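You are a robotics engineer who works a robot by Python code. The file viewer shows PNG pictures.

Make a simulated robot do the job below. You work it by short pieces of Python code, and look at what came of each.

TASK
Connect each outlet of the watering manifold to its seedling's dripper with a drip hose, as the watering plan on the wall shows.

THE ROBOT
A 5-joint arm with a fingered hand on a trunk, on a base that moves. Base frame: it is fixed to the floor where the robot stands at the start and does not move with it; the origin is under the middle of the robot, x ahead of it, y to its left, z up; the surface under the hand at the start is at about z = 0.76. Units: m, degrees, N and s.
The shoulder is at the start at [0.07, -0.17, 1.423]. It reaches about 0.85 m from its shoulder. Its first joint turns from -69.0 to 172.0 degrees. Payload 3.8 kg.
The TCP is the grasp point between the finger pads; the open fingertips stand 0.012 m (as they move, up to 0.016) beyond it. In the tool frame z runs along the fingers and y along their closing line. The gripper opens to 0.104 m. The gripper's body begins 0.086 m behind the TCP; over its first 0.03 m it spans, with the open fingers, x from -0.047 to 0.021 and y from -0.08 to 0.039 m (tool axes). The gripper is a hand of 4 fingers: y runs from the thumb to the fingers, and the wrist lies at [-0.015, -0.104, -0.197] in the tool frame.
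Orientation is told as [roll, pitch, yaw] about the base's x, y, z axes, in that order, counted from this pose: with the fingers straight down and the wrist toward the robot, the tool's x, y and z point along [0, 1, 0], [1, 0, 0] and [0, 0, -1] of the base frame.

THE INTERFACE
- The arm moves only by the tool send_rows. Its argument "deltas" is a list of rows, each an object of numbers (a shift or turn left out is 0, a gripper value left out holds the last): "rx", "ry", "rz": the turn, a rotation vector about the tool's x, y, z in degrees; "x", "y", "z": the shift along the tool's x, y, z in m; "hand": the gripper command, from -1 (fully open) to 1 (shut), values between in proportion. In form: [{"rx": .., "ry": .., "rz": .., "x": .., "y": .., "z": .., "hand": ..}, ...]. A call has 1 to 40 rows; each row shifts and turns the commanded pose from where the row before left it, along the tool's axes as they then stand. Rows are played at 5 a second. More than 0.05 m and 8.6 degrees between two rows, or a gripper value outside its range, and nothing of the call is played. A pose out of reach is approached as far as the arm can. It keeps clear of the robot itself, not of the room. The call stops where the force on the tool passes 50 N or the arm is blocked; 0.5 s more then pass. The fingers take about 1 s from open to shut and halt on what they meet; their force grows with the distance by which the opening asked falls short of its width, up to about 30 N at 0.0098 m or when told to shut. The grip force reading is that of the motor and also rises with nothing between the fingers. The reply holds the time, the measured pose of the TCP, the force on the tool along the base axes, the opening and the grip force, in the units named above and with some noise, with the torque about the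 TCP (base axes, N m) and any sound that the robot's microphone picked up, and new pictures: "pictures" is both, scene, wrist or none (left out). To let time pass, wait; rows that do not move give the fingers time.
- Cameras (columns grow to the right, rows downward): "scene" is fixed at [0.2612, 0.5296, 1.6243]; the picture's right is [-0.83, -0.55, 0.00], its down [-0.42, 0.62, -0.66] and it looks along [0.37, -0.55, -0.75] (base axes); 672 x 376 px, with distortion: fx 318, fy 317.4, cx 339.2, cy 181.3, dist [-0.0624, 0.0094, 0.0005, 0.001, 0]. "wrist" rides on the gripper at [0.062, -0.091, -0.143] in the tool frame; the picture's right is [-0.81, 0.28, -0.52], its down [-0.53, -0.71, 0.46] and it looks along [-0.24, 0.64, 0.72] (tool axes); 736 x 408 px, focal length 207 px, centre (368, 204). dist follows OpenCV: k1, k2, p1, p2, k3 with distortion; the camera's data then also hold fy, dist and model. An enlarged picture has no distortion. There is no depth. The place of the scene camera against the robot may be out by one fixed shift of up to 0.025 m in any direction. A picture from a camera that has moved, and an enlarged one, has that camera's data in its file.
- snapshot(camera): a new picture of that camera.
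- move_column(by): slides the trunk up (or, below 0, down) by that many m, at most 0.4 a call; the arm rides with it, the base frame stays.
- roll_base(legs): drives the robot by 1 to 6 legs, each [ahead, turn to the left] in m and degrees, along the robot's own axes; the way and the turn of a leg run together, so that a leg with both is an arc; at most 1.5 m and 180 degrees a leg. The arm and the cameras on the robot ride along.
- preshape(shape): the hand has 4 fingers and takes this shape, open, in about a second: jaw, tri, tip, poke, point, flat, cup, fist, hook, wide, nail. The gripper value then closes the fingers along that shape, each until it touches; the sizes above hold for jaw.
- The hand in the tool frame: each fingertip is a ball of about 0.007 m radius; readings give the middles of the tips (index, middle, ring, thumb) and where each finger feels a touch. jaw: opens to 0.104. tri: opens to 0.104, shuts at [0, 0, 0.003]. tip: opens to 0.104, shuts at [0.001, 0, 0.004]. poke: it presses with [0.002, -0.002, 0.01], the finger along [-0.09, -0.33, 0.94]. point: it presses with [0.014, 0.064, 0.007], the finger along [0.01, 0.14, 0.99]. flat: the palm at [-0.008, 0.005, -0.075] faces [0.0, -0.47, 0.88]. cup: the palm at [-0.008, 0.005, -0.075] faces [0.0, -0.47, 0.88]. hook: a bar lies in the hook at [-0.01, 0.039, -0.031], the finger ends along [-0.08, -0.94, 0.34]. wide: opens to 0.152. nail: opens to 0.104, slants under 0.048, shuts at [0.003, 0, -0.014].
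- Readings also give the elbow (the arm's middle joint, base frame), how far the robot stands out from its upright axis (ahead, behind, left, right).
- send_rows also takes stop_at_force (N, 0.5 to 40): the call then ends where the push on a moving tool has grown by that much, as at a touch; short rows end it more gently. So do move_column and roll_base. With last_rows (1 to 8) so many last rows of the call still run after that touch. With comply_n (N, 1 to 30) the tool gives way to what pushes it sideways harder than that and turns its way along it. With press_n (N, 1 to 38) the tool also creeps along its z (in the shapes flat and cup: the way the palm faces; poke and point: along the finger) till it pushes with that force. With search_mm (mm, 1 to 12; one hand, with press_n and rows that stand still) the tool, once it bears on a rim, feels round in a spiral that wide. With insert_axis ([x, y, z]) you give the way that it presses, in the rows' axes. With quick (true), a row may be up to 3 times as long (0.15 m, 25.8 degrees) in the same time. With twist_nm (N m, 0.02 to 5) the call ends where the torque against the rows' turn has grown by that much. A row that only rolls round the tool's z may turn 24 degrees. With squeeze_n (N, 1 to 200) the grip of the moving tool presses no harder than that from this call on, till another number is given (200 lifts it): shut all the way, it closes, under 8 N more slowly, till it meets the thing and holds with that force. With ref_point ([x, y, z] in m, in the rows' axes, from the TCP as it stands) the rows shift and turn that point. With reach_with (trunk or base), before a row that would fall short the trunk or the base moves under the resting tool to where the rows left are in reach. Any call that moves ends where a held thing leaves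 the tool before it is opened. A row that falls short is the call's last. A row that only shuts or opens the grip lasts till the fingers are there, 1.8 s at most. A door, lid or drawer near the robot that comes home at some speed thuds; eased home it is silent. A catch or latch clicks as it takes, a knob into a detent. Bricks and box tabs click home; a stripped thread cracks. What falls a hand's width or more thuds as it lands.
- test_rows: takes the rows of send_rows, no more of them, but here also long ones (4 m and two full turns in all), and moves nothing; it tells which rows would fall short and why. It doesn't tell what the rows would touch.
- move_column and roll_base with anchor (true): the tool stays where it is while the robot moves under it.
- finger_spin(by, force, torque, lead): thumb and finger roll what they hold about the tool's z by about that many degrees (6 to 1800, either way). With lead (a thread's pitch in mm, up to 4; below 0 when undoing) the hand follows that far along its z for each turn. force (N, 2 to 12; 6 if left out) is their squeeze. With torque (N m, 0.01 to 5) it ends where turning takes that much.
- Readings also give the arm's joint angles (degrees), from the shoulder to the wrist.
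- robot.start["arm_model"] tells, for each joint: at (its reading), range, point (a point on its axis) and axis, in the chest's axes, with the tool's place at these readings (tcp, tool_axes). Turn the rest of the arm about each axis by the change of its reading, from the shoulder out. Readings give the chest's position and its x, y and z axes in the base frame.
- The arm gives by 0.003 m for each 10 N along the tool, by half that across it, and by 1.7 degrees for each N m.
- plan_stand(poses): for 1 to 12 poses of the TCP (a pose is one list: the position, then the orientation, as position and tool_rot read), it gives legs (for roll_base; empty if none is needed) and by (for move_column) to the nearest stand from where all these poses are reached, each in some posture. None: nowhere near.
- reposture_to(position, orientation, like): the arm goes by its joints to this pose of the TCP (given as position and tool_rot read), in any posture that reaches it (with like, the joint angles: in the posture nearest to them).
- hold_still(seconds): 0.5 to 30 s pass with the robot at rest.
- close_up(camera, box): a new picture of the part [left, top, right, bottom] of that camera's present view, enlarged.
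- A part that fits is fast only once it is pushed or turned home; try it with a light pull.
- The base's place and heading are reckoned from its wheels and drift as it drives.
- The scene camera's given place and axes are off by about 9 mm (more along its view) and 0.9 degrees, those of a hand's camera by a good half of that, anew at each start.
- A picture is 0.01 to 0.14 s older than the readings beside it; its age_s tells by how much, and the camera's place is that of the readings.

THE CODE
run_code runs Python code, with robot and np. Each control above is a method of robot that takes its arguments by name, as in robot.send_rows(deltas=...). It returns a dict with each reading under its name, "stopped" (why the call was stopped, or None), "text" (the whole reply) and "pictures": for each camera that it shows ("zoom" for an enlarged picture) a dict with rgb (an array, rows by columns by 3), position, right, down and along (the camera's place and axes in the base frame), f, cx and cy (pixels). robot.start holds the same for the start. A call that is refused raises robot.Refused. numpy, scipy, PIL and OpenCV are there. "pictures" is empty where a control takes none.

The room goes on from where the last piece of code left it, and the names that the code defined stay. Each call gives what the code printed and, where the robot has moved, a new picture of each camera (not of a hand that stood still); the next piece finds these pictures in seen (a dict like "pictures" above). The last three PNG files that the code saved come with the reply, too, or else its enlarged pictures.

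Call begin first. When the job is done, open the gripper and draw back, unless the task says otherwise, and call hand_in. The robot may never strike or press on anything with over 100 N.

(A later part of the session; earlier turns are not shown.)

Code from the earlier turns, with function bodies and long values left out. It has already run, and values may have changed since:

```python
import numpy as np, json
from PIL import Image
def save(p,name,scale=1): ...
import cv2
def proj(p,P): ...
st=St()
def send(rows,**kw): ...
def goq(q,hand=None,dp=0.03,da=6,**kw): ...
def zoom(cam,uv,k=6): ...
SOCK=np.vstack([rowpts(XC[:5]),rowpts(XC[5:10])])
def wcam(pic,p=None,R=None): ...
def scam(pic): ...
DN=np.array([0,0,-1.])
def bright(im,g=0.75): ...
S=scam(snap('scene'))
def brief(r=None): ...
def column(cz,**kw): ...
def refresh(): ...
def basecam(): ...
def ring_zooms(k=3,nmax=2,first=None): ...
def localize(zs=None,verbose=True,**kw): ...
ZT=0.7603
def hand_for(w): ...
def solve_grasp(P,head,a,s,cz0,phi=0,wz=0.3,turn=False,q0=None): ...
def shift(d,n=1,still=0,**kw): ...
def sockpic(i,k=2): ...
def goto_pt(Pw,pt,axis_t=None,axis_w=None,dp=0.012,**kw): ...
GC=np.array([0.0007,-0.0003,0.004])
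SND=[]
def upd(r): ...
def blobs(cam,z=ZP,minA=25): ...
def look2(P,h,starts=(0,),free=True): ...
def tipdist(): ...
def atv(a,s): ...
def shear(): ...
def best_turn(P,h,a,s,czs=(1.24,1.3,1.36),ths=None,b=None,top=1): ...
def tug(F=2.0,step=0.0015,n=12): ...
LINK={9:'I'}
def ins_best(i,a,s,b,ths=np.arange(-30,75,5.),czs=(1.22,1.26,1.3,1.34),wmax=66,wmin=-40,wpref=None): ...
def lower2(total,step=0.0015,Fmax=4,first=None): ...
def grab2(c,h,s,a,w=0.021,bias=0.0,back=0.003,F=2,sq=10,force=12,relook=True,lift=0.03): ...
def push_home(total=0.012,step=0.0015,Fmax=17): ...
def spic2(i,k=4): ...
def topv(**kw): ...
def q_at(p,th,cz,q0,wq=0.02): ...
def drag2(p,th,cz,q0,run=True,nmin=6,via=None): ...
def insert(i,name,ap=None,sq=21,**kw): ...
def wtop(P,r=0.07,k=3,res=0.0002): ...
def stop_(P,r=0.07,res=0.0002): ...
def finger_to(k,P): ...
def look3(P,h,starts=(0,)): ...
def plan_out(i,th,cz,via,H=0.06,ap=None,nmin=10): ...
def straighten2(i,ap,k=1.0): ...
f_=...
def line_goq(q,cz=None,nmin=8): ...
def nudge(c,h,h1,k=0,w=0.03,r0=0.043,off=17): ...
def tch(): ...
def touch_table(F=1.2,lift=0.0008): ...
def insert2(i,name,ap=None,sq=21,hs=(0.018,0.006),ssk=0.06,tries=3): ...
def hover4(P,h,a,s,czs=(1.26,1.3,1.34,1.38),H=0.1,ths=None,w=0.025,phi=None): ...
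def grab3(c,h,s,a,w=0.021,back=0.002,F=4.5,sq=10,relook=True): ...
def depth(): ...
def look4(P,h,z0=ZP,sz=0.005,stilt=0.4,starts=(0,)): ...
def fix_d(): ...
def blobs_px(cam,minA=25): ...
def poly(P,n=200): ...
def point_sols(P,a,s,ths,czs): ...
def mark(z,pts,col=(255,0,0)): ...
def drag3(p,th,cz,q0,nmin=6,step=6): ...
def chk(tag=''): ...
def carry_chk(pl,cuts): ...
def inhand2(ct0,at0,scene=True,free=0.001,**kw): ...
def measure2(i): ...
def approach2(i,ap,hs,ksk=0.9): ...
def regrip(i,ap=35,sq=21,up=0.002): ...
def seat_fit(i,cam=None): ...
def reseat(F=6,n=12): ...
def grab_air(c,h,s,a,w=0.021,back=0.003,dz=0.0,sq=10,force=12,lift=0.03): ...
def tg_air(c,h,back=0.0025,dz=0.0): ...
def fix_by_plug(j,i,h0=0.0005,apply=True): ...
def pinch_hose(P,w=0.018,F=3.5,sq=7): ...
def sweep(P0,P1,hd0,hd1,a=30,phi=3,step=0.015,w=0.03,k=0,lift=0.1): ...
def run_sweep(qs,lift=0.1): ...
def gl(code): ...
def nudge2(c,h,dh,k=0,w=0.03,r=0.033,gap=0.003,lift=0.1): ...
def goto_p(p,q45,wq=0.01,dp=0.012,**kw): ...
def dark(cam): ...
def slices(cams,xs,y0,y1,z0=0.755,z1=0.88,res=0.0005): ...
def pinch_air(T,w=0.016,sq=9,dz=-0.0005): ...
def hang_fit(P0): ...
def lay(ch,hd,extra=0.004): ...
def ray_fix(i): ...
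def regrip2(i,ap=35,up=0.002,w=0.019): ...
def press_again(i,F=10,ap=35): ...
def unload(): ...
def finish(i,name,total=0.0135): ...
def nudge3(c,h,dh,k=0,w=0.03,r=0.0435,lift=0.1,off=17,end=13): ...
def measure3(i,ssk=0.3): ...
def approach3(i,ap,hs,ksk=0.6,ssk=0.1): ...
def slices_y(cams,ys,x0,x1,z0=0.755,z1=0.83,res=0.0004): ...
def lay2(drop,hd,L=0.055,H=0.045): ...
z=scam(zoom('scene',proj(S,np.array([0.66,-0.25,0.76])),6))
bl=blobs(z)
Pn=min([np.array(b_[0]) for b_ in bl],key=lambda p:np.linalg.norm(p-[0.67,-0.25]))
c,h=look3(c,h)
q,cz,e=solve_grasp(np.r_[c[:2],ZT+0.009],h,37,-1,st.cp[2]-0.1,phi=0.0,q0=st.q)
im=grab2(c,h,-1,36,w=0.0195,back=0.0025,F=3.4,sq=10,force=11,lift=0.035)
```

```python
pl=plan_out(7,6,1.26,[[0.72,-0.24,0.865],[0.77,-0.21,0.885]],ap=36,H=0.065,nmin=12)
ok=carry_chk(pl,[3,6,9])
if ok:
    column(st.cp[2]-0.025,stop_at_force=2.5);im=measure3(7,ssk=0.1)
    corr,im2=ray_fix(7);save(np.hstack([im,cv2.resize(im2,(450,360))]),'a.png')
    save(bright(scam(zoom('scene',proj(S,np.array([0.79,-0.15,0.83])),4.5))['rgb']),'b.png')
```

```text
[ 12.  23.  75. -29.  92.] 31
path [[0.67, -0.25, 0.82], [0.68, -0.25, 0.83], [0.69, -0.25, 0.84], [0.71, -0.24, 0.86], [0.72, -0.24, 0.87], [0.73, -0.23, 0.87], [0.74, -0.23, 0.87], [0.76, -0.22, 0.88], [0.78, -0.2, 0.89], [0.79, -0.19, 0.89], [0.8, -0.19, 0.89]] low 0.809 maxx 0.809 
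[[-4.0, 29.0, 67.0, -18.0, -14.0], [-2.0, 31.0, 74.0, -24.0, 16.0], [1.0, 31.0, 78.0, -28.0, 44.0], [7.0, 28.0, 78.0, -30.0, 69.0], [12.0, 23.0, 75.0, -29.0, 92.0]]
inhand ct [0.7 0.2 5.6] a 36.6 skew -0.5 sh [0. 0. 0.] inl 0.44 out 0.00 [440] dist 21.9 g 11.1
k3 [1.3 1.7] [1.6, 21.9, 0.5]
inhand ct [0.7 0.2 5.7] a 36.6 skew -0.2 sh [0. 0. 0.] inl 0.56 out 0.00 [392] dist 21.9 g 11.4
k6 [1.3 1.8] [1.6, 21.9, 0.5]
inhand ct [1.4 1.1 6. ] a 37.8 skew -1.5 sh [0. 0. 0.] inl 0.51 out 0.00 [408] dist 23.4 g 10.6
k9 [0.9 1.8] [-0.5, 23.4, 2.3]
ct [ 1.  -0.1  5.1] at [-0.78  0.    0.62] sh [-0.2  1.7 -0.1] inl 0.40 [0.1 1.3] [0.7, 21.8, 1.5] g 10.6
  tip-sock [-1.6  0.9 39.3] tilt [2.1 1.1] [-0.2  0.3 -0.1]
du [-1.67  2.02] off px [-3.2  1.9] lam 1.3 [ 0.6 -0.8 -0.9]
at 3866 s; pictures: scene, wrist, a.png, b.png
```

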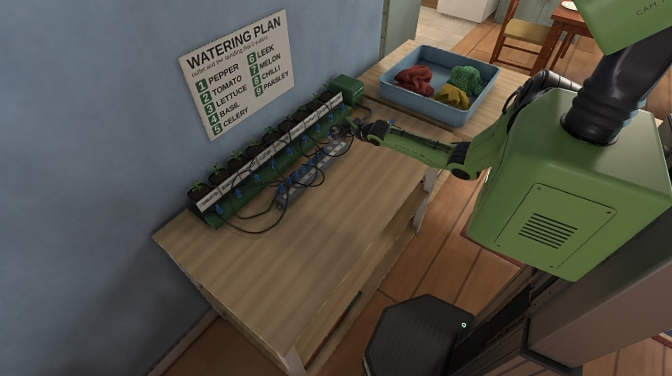

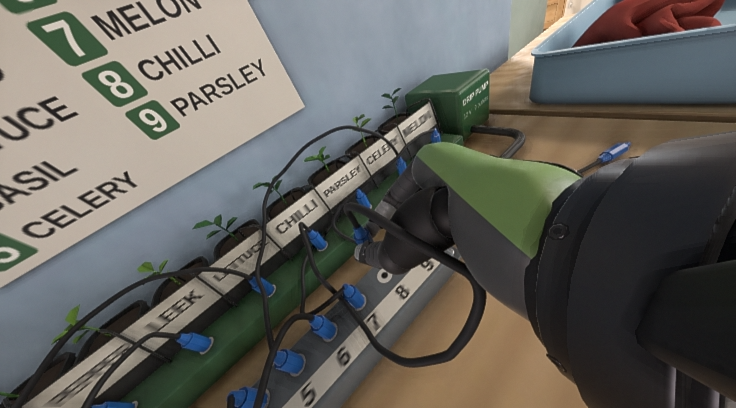

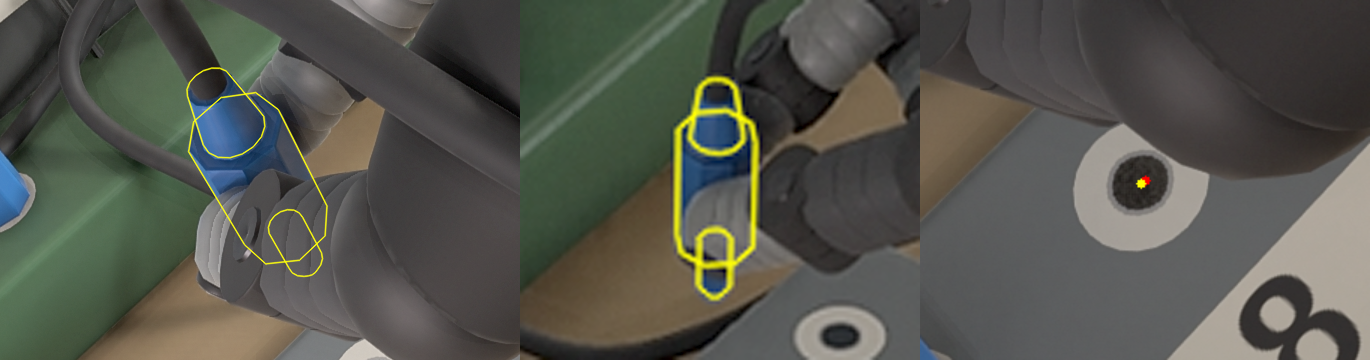

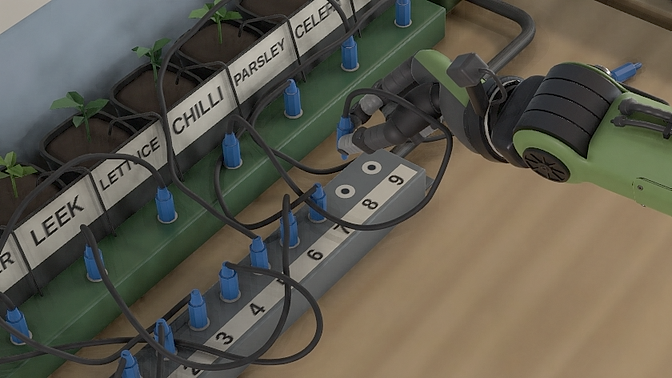

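```python
r=send([{'hand':1.0},{}],squeeze_n=17);im=measure3(7,ssk=0.1)
im=approach3(7,37,(0.018,0.0055))
save(im,'a.png');save(np.hstack([spic2(7),sockpic(7,1)]),'b.png')
```

```text
ct [ 0.7 -0.5  5.9] at [-0.78  0.02  0.62] sh [-0.4  1.5 -0.1] inl 0.39 [1.  1.9] [0.7, 22.5, 2.0] g 7.0
  tip-sock [-1.5  0.8 38.5] tilt [2.5 0.3] [ 0.2  0.2 -0.6]
ct [ 0.9 -0.5  5.2] at [-0.78  0.06  0.63] sh [-1.5  3.5 -0.1] inl 0.41 [0.4 1.5] [0.7, 22.5, 2.0] g 8.2
  tip-sock [-1.4  2.1 19. ] tilt [ 3.  -1.5] [ 0.2  0.  -0.1]
ct [ 0.9 -0.5  5.2] at [-0.77  0.07  0.64] sh [-0.6  2.3 -0.1] inl 0.38 [0.4 1.5] [0.7, 22.5, 2.0] g 7.6
  tip-sock [ 2.3 -2.1  3.5] tilt [ 3.3 -0.7] [-0.4  0.  -0.2]
at 3872 s; pictures: scene, wrist, a.png, b.png
```

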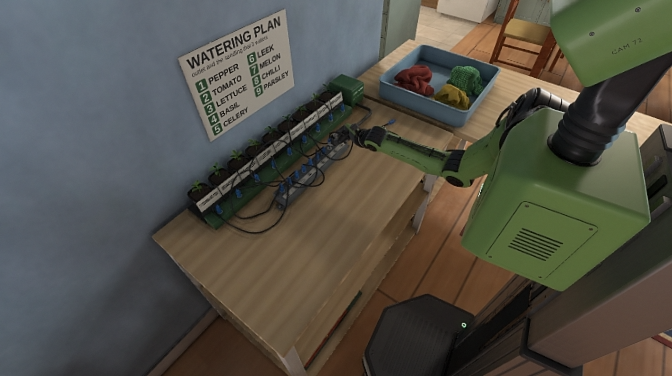

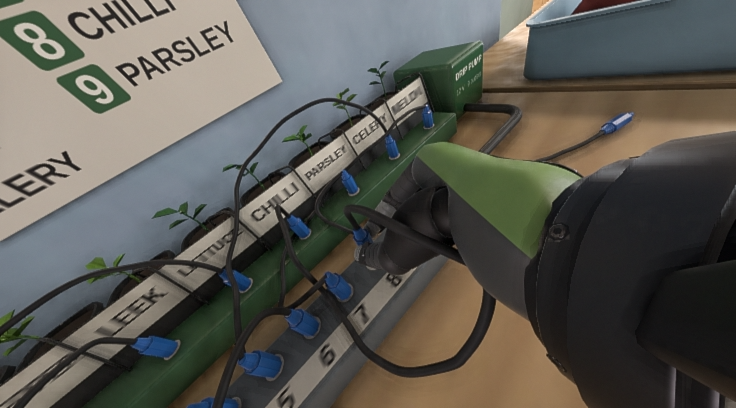

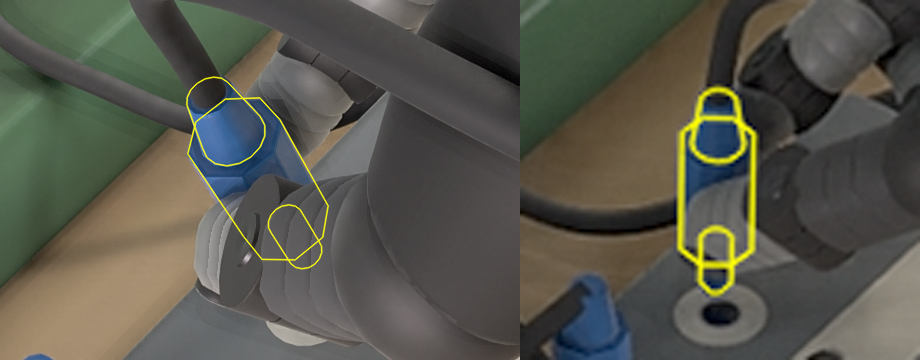

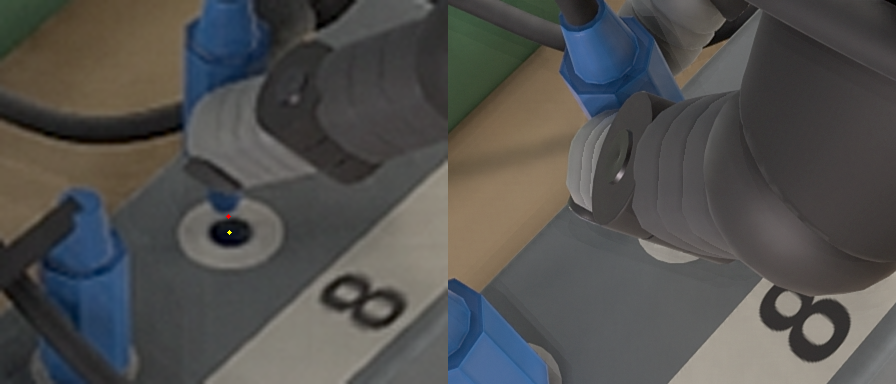

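```python
shift([-0.0017,0.0012,0]);im=measure3(7,ssk=0.1);p1=spic2(7)
lower2(0.0072,0.0012,1.0,first=0.0024)
im=measure3(7,ssk=0.1);print(tch())
save(im,'a.png');save(np.hstack([p1,spic2(7),sockpic(7,1)]),'b.png')
```

```text
ct [ 0.9 -0.5  5.1] at [-0.77  0.08  0.64] sh [-1.   2.8 -0.1] inl 0.39 [0.4 1.4] [0.7, 22.5, 2.0] g 7.9
  tip-sock [-0.6  0.9  4.8] tilt [ 3.6 -0.8] [-0.4 -0.3 -0. ]
2.4:[-0.4, 0.1, 0.1]/22.5 3.6:[-0.4, 0.4, 0.5]/22.5 4.8:[-0.1, 0.1, -0.2]/19.4 6.0:[0.1, 0.0, 0.1]/19.4 7.2:[-0.7, -0.4, 0.6]/19.4 g 7.7
ct [ 0.4 -0.8  6.7] at [-0.74  0.1   0.67] sh [-1.  -0.3 -0. ] inl 0.36 [2.1 2.5] [2.8, 19.4, 1.0] g 7.3
  tip-sock [ 1.  -1.2 -3.2] tilt [ 6.  -0.7] [-0.6 -0.1  0.8]
[True, False, False, True]
at 3883 s; pictures: scene, wrist, a.png, b.png
```

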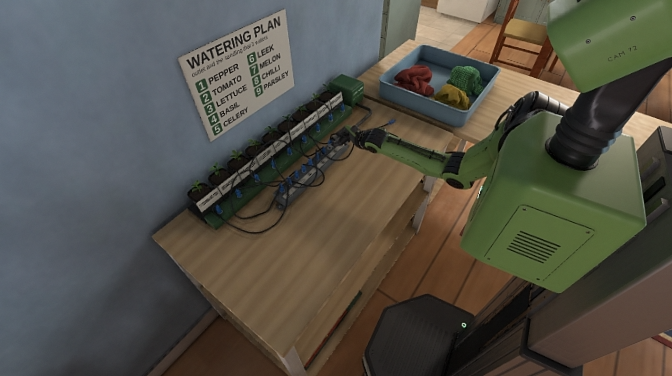

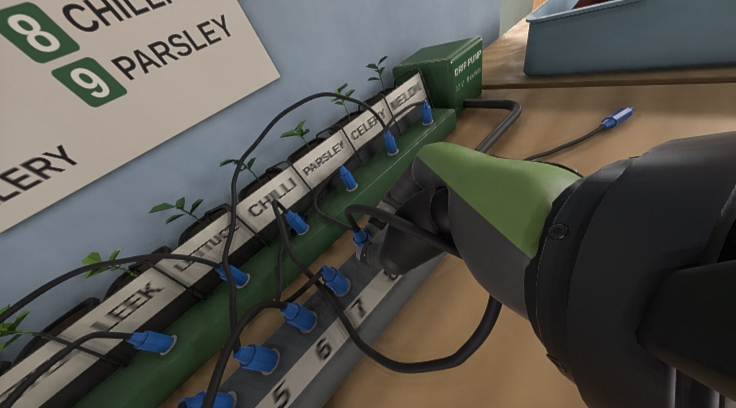

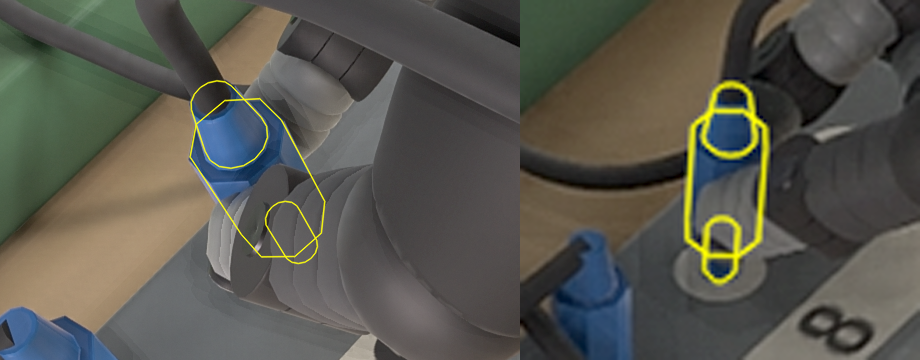

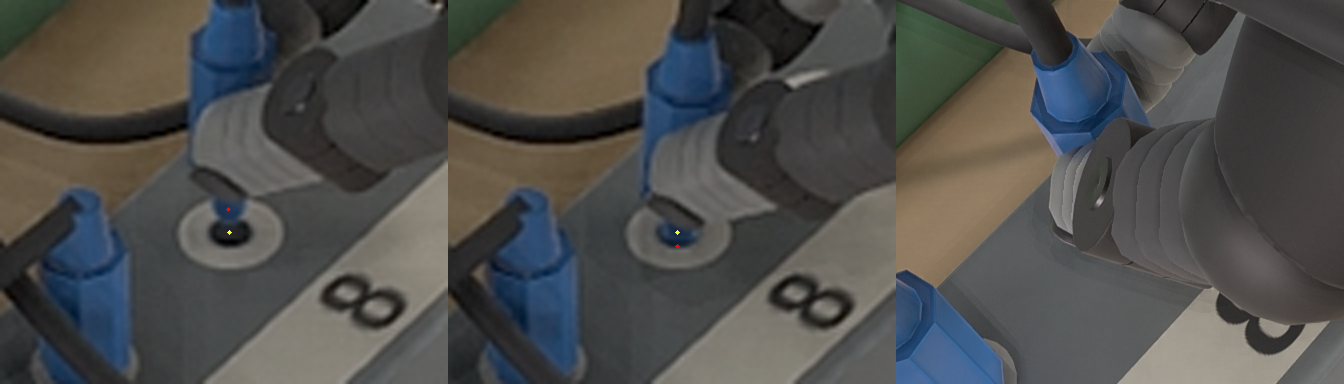

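```python
r=send([{'hand':1.0},{}],squeeze_n=10);refresh();print(r['gripper_force'],shear(),st.F.round(1))
shift([0.002,0.0,0]);refresh();print(shear(),st.F.round(1))
d=0;log=[]
while d<0.0065:
    upd(robot.move_column(by=-0.0012));d+=0.0012;refresh();log.append((st.F.round(1).tolist(),shear()))
    if st.F[2]>3.3 or tipdist()<17.5: break
print(log)
im=measure3(7,ssk=0.1);print(tch())
save(im,'a.png');save(np.hstack([spic2(7),sockpic(7,1)]),'b.png')
```

```text
4.5 [2.1, 21.6, 0.7] [-0.3 -0.3  0.9]
[2.1, 21.6, 0.7] [-0.5 -0.   1.2]
[([-1.0, -0.2, 0.9], [2.1, 21.6, 0.7]), ([-0.5, -0.2, 1.0], [2.1, 21.6, 0.7]), ([-0.7, 0.3, 0.8], [2.1, 21.6, 0.7]), ([-0.3, -0.5, 2.5], [0.9, 20.6, 1.0]), ([-1.3, -0.4, 3.2], [2.7, 18.7, 1.0]), ([-1.6, 0.2, 3.6], [2.7, 18.7, 1.0])]
ct [ 1.9 -1.   6.5] at [-0.82  0.07  0.57] sh [-0.3 -1.   0. ] inl 0.49 [0.5 2.3] [2.7, 18.7, 1.0] g 10.4
  tip-sock [ 0.3 -1.8 -8.6] tilt [-0.6 -3. ] [-1.   0.2  3.5]
[True, False, False, True]
at 3896 s; pictures: scene, wrist, a.png, b.png
```

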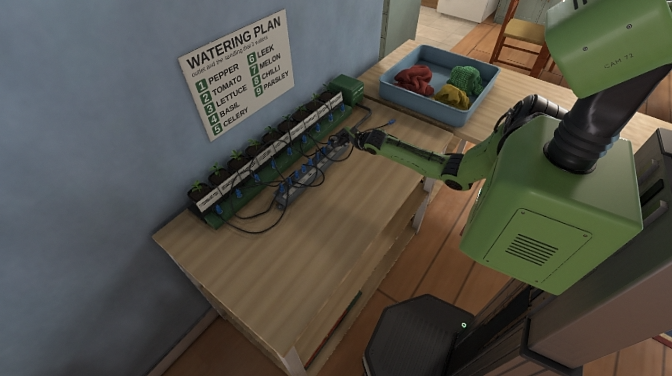

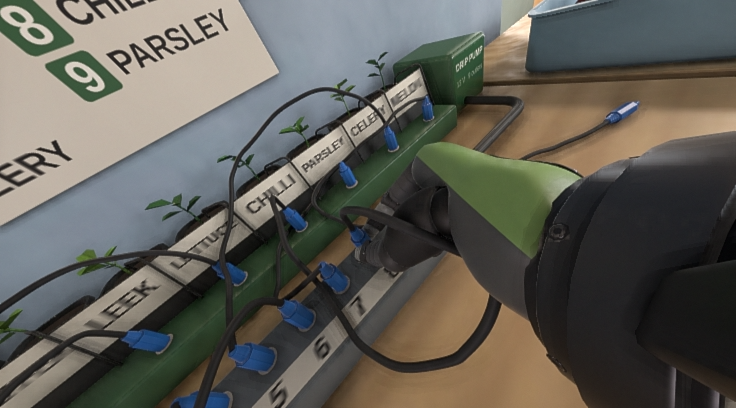

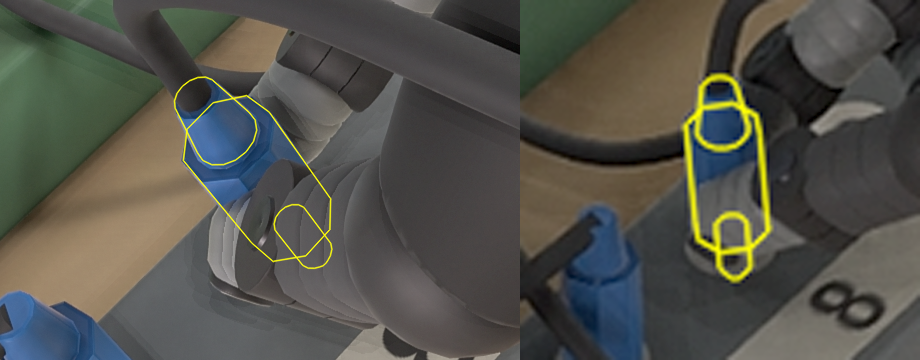

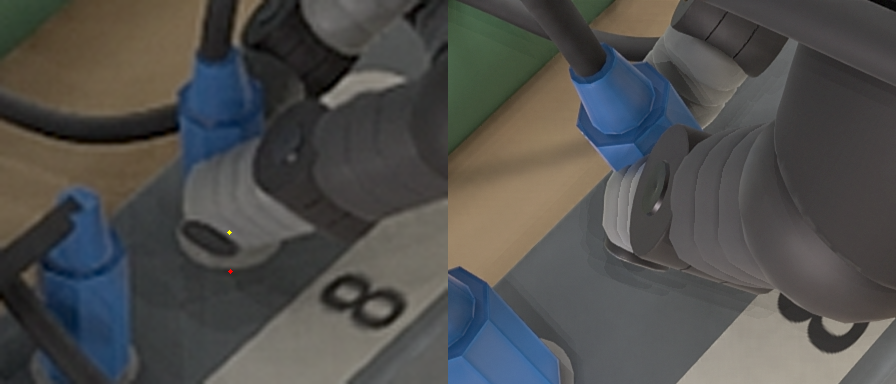

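```python
refresh()
for k in range(6):
    if st.F[2]<1.2: break
    upd(robot.move_column(by=0.0012));refresh()
print(st.F.round(1))
im0=measure3(7,ssk=0.1)
send([{'hand':hand_for(0.0195)},{},{}]);refresh()
im1=measure3(7,ssk=0.1)
Image.fromarray(np.vstack([im0,im1])).save('m.png')
```

```text
[-0.9  0.2 -0.5]
ct [ 0.7 -0.6  7. ] at [-0.8   0.07  0.59] sh [-0.8  0.2 -0. ] inl 0.49 [1.7 3.2] [2.2, 20.9, 1.7] g 4.6
  tip-sock [ 0.3 -1.3 -7.9] tilt [ 0.1 -1.8] [-0.7  0.  -1. ]
ct [-0.6  0.2  6.7] at [-0.76  0.08  0.64] sh [-1.   0.4 -0. ] inl 0.47 [2.9 2.8] [-0.3, 32.4, 0.1] g 0.2
  tip-sock [ 1.1 -1.6 -8.6] tilt [ 3.6 -0.4] [-0.1  0.1  0.6]
at 3903 s; pictures: scene, wrist, m.png
```

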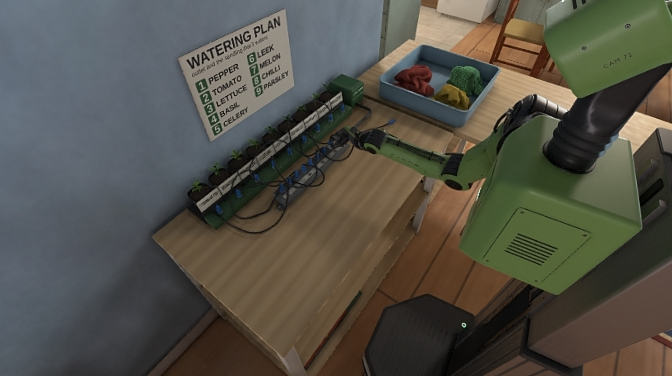

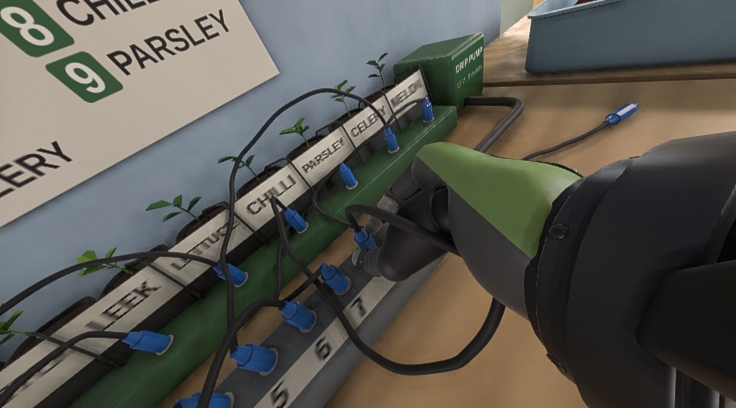

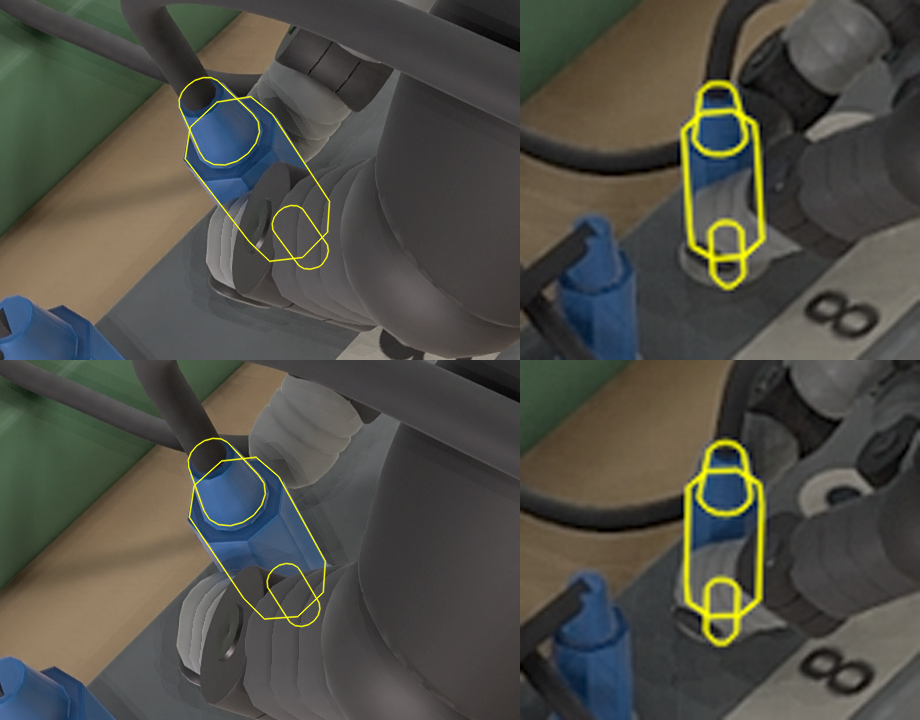

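```python
ims=[]
for k in range(2):
    cw=st.p+st.R@st.ct
    tgt=np.r_[(cw[:2]+SOCK[7][:2])/2,cw[2]+0.003]
    print('move',((tgt-st.p-st.R@GC)*1e3).round(1))
    goto_pt(tgt,GC,atv(35,-1),DN,dp=0.004);refresh()
    st.ct=GC+atv(35,-1)*0.003;st.at=atv(35,-1)
    ims.append(measure3(7,ssk=0.1))
print(GC, (GC+atv(35,-1)*0.003)*1e3)
Image.fromarray(np.vstack(ims)).save('m.png')
```

```text
move [1.6 1.1 0.3]
ct [-0.6  0.2  4.2] at [-0.79  0.05  0.62] sh [-0.7 -1.   0. ] inl 0.53 [1.3 0.9] [-0.3, 32.4, 0.1] g 0.1
  tip-sock [ 1.5 -1.8 -8.6] tilt [ 4.1 -0.8] [ 0.1 -0.1  0.2]
move [-0.1  0.   1.8]
ct [-3.1  0.4  5.5] at [-0.78  0.05  0.63] sh [-1.3 -0.1 -0. ] inl 0.44 [3.4 0.1] [0.5, 31.9, -1.1] g 0.0
  tip-sock [ 1.7 -2.2 -8.4] tilt [ 4.7 -0.4] [-0.5  0.3  0.3]
[ 0.0007 -0.0003  0.004 ] [-1.7575 -0.3     5.7207]
at 3906 s; pictures: scene, wrist, m.png
```

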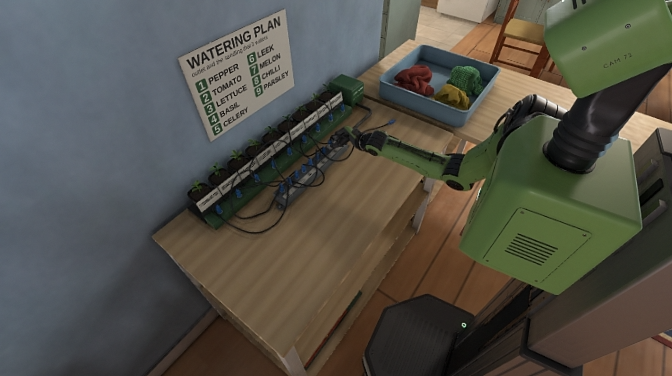

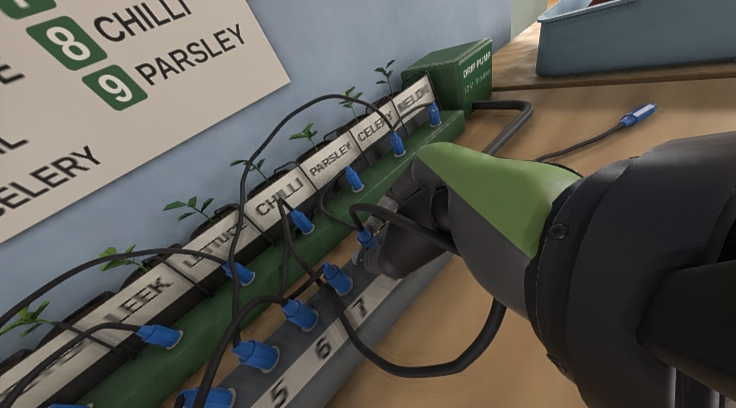

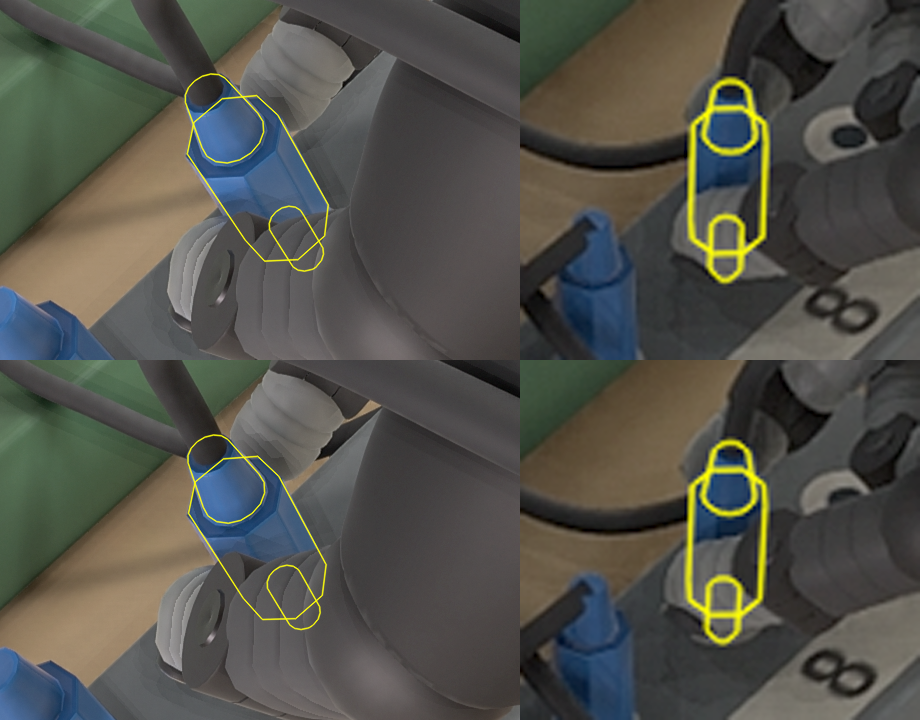

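```python
r=send([{'hand':1.0},{},{}],squeeze_n=8);refresh();print(r['gripper_force'],shear(),st.F.round(1),tch())
ims=[measure3(7,ssk=0.1)]
r=send([{'hand':1.0},{},{}],squeeze_n=20);refresh();print(r['gripper_force'],shear(),st.F.round(1),tch())
ims.append(measure3(7,ssk=0.1))
Image.fromarray(np.vstack(ims)).save('m.png')
```

```text
8.2 [1.1, 23.2, 0.4] [0.1 0.  1. ] [True, False, False, True]
ct [-1.6 -3.3  1.6] at [-0.79  0.06  0.61] sh [ 0.5  1.6 -0. ] inl 0.49 [ 0.4 -2.6] [1.1, 23.2, 0.4] g 7.7
  tip-sock [-0.6  1.1 -4.7] tilt [ 4.3 -1.1] [-0.3  0.   0.6]
20.0 [1.3, 22.9, -0.1] [ 0.2 -0.1  0.6] [True, False, False, True]
ct [-1.6 -3.4  1.7] at [-0.79  0.05  0.61] sh [ 0.4  1.9 -0. ] inl 0.49 [ 0.7 -2.4] [1.3, 22.9, -0.1] g 19.8
  tip-sock [-1.   1.6 -4.7] tilt [ 3.9 -1.2] [-0.2 -0.4  1.1]
at 3911 s; pictures: scene, wrist, m.png
```

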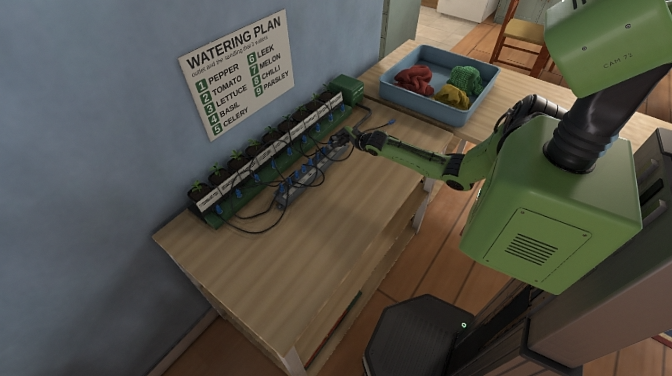

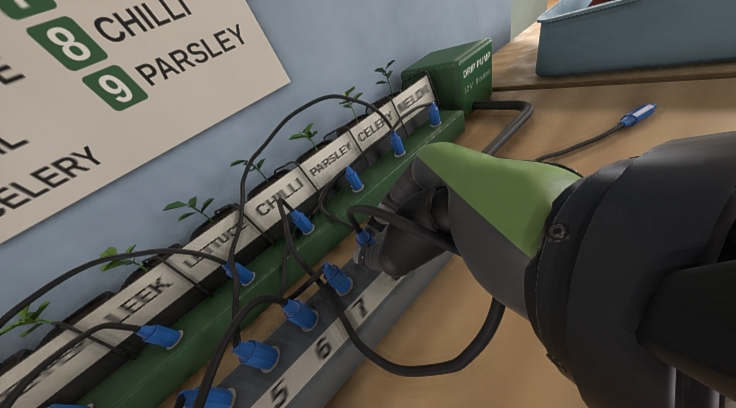

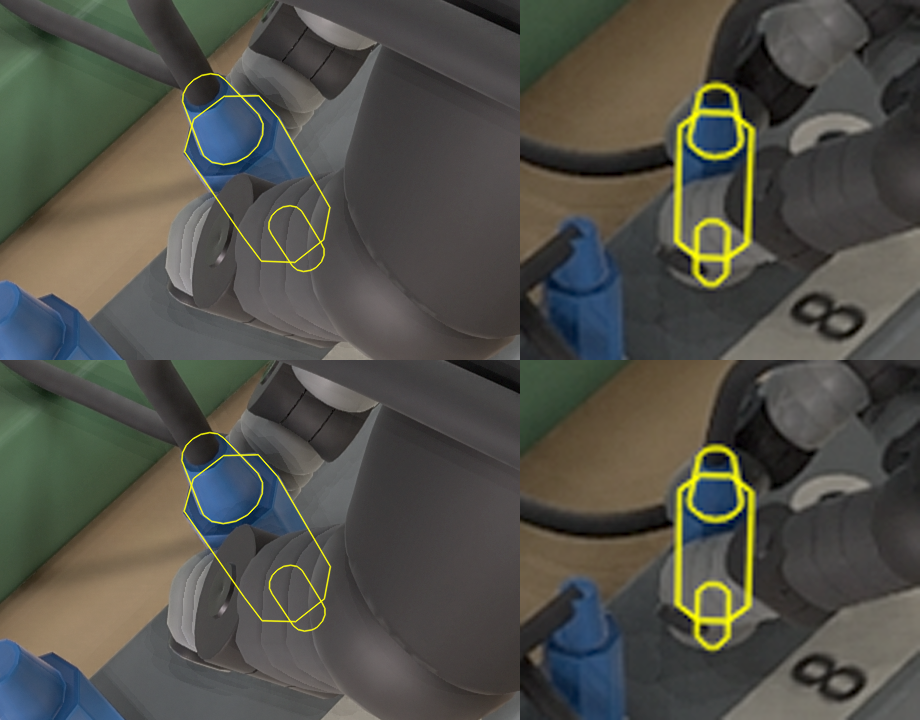

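```python
n0=len(SND)
ok=push_home(0.019);print(ok,SND[n0:])
if ok:
    t=tug(n=15);print('tug',t)
    if t: reseat(F=8.5,n=10)
im=measure3(7,ssk=0.1);Image.fromarray(im).save('m.png')
```

```text
3919.3 heard: snap
1.5:[-0.4, 0.1, 3.8]/22.9 3.0:[-0.6, 0.6, 4.9]/22.9 4.5:[0.0, -0.4, 5.9]/22.9 6.0:[-0.7, -0.7, 6.5]/22.9 7.5:[-0.3, -0.9, 7.4]/22.9 9.0:[-0.9, -0.8, 8.8]/23.1 10.5:[-0.1, -1.1, 9.5]/23.1 12.0:[0.6, -1.5, 7.4]/23.1 [0.1, 23.1, 0.3] [True, False, False, True]
True [(3919.3, 'heard: snap')]
tug [4.2, 2.6, 1.2, -0.2, -0.2, -0.0, -1.4, -2.0] 
tug True
reseat [0.2, 0.1, 2.5, 4.4, 5.8, 7.5, 8.3, 10.0, 8.0, 6.7, 5.3, 2.9, 1.6]
ct [-1.7 -2.6  2.6] at [-0.82  0.03  0.57] sh [-0.6  1.1 -0. ] inl 0.50 [ 1.2 -1.6] [1.7, 21.1, -0.2] g 19.9
  tip-sock [ -1.1   0.7 -11.4] tilt [ 0.7 -1.4] [ 0.5 -0.   1.5]
at 3943 s; pictures: scene, wrist, m.png
```

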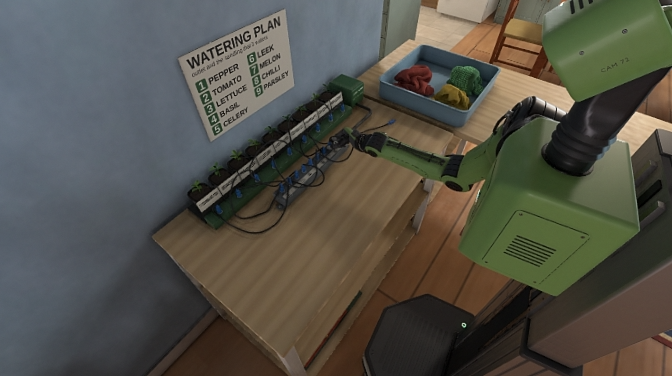

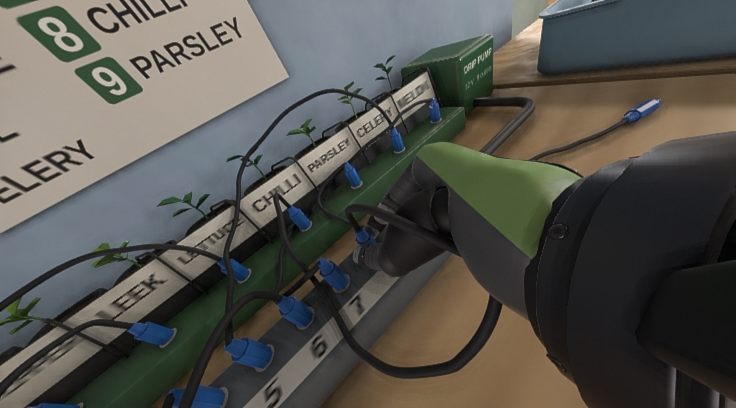

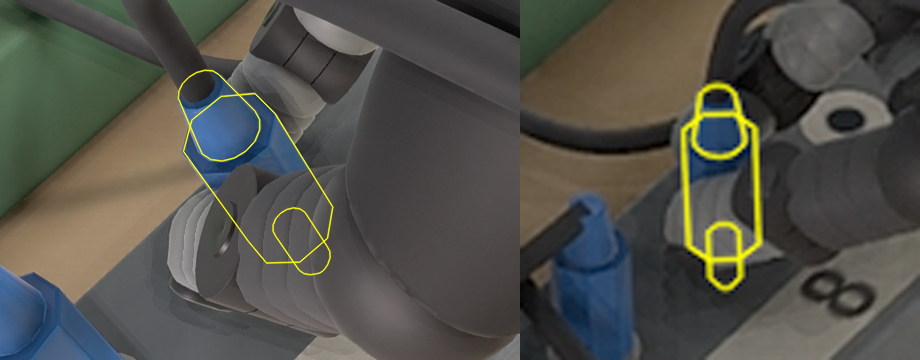

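```python
st.used.add(7);LINK[7]='A'
send([{'hand':hand_for(0.026)},{},{}]);refresh()
z=zoom('scene',proj(S,SOCK[7]+[-0.03,0,0.02]),5)
Image.fromarray(bright(z['rgb'])).resize((1344,752),Image.LANCZOS).save('a.png')
print(st.R.round(2),st.p.round(3),st.F.round(1))
```

```text
[[ 0.49  0.52  0.7 ]
 [ 0.3  -0.85  0.43]
 [ 0.82  0.   -0.58]] [ 0.805 -0.185  0.811] [-0.2 -0.  -0.2]
at 3944 s; pictures: scene, wrist, a.png
```

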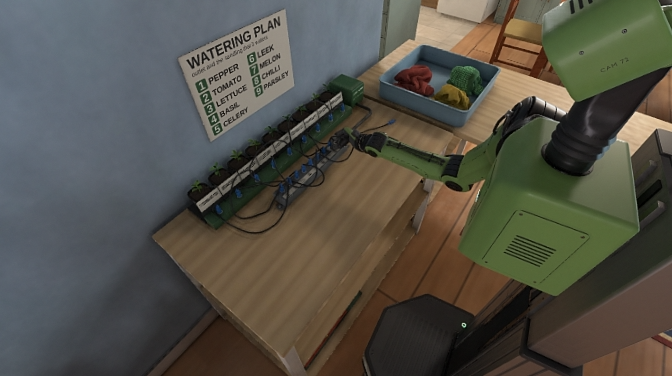

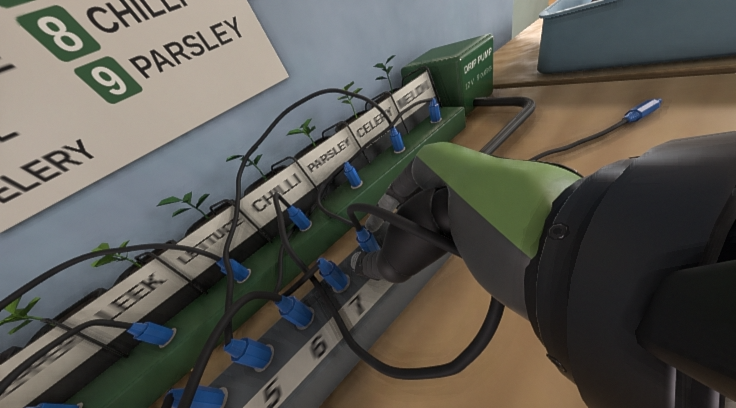

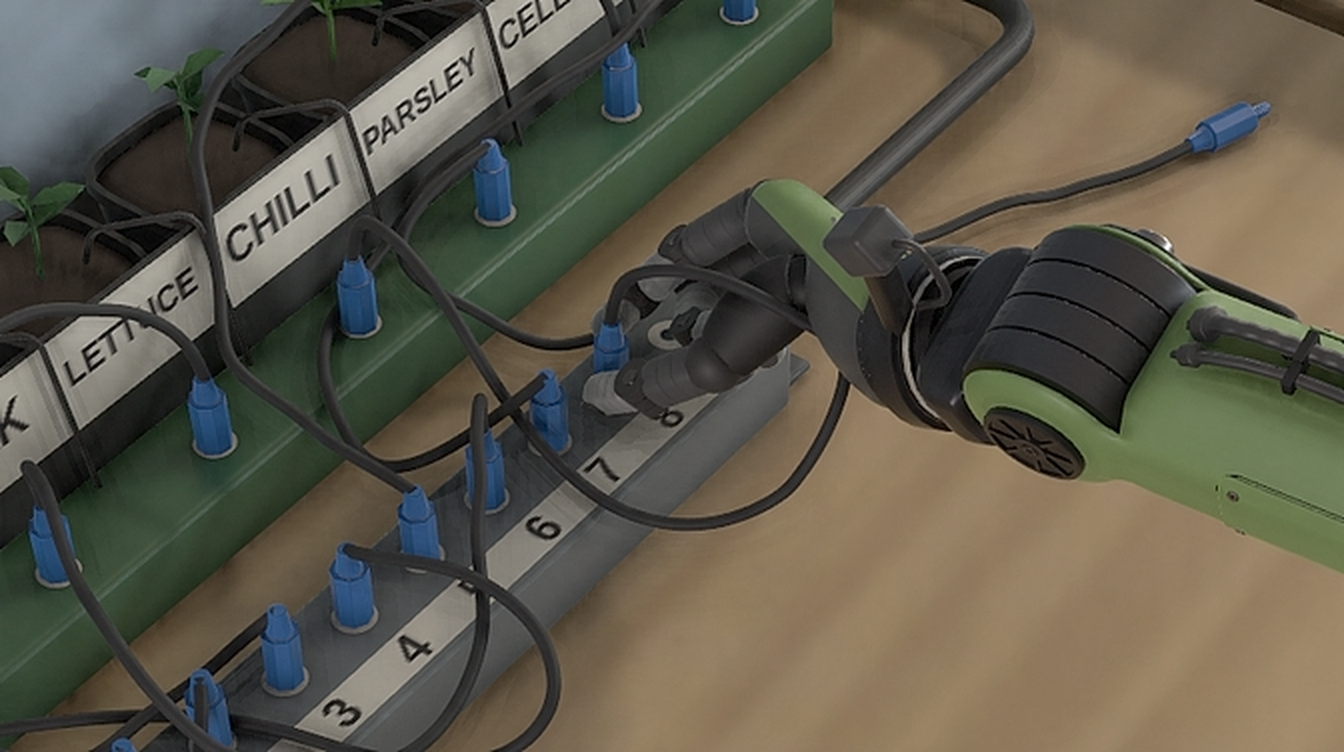

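```python
d=-st.R[:,2].copy();d[2]=0.35;d/=np.linalg.norm(d)
shift(d*0.03,n=3,stop_at_force=4);refresh();print(st.F.round(1),st.p.round(3))
shift([-0.015,-0.03,0.015],n=3,stop_at_force=4);refresh();print(st.F.round(1),st.p.round(3))
z=zoom('scene',proj(S,SOCK[7]+[-0.03,0,0.02]),5)
Image.fromarray(bright(z['rgb'])).resize((1344,752),Image.LANCZOS).save('a.png')
```

```text
[ 0.2 -0.1  0.2] [ 0.783 -0.199  0.823]
[-0.  -0.1  0.2] [ 0.767 -0.229  0.836]
at 3949 s; pictures: scene, wrist, a.png
```

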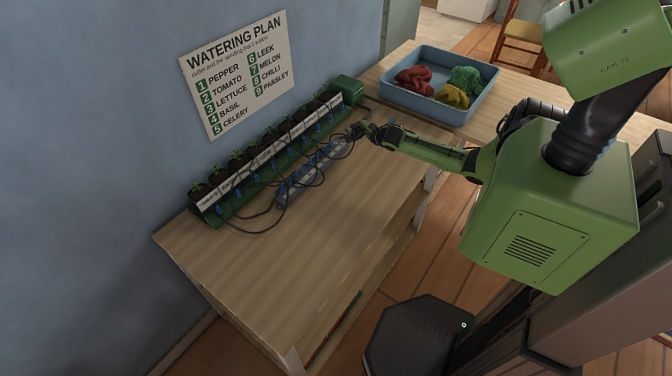

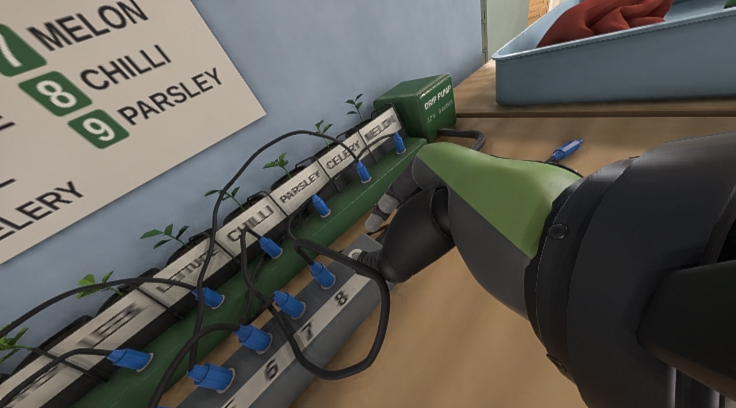

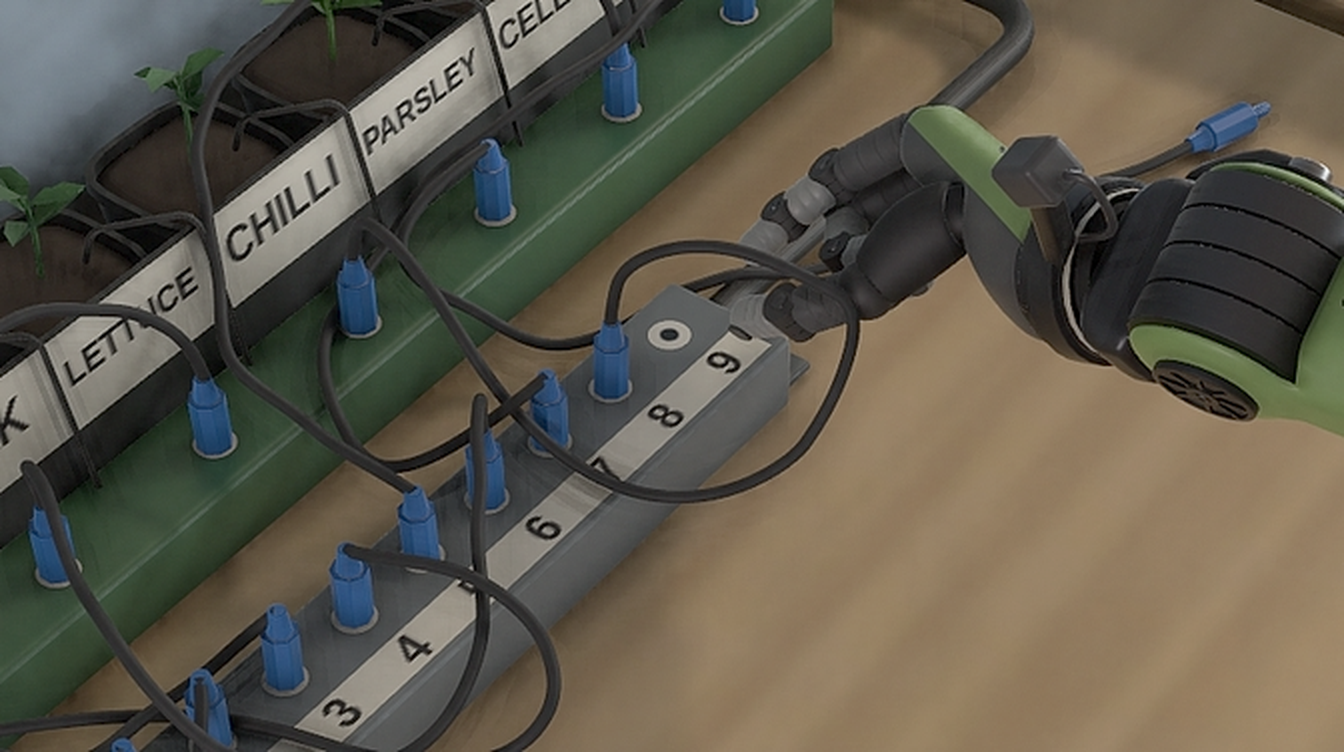

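```python
shift([-0.012,-0.04,0.0],n=4,stop_at_force=4);refresh();print(st.F.round(1),st.p.round(3))
z=zoom('scene',proj(S,SOCK[7]+[-0.03,0,0.02]),5)
Image.fromarray(bright(z['rgb'])).resize((1344,752),Image.LANCZOS).save('a.png')
```

```text
[ 0.   0.  -0.1] [ 0.754 -0.27   0.839]
at 3952 s; pictures: scene, wrist, a.png
```

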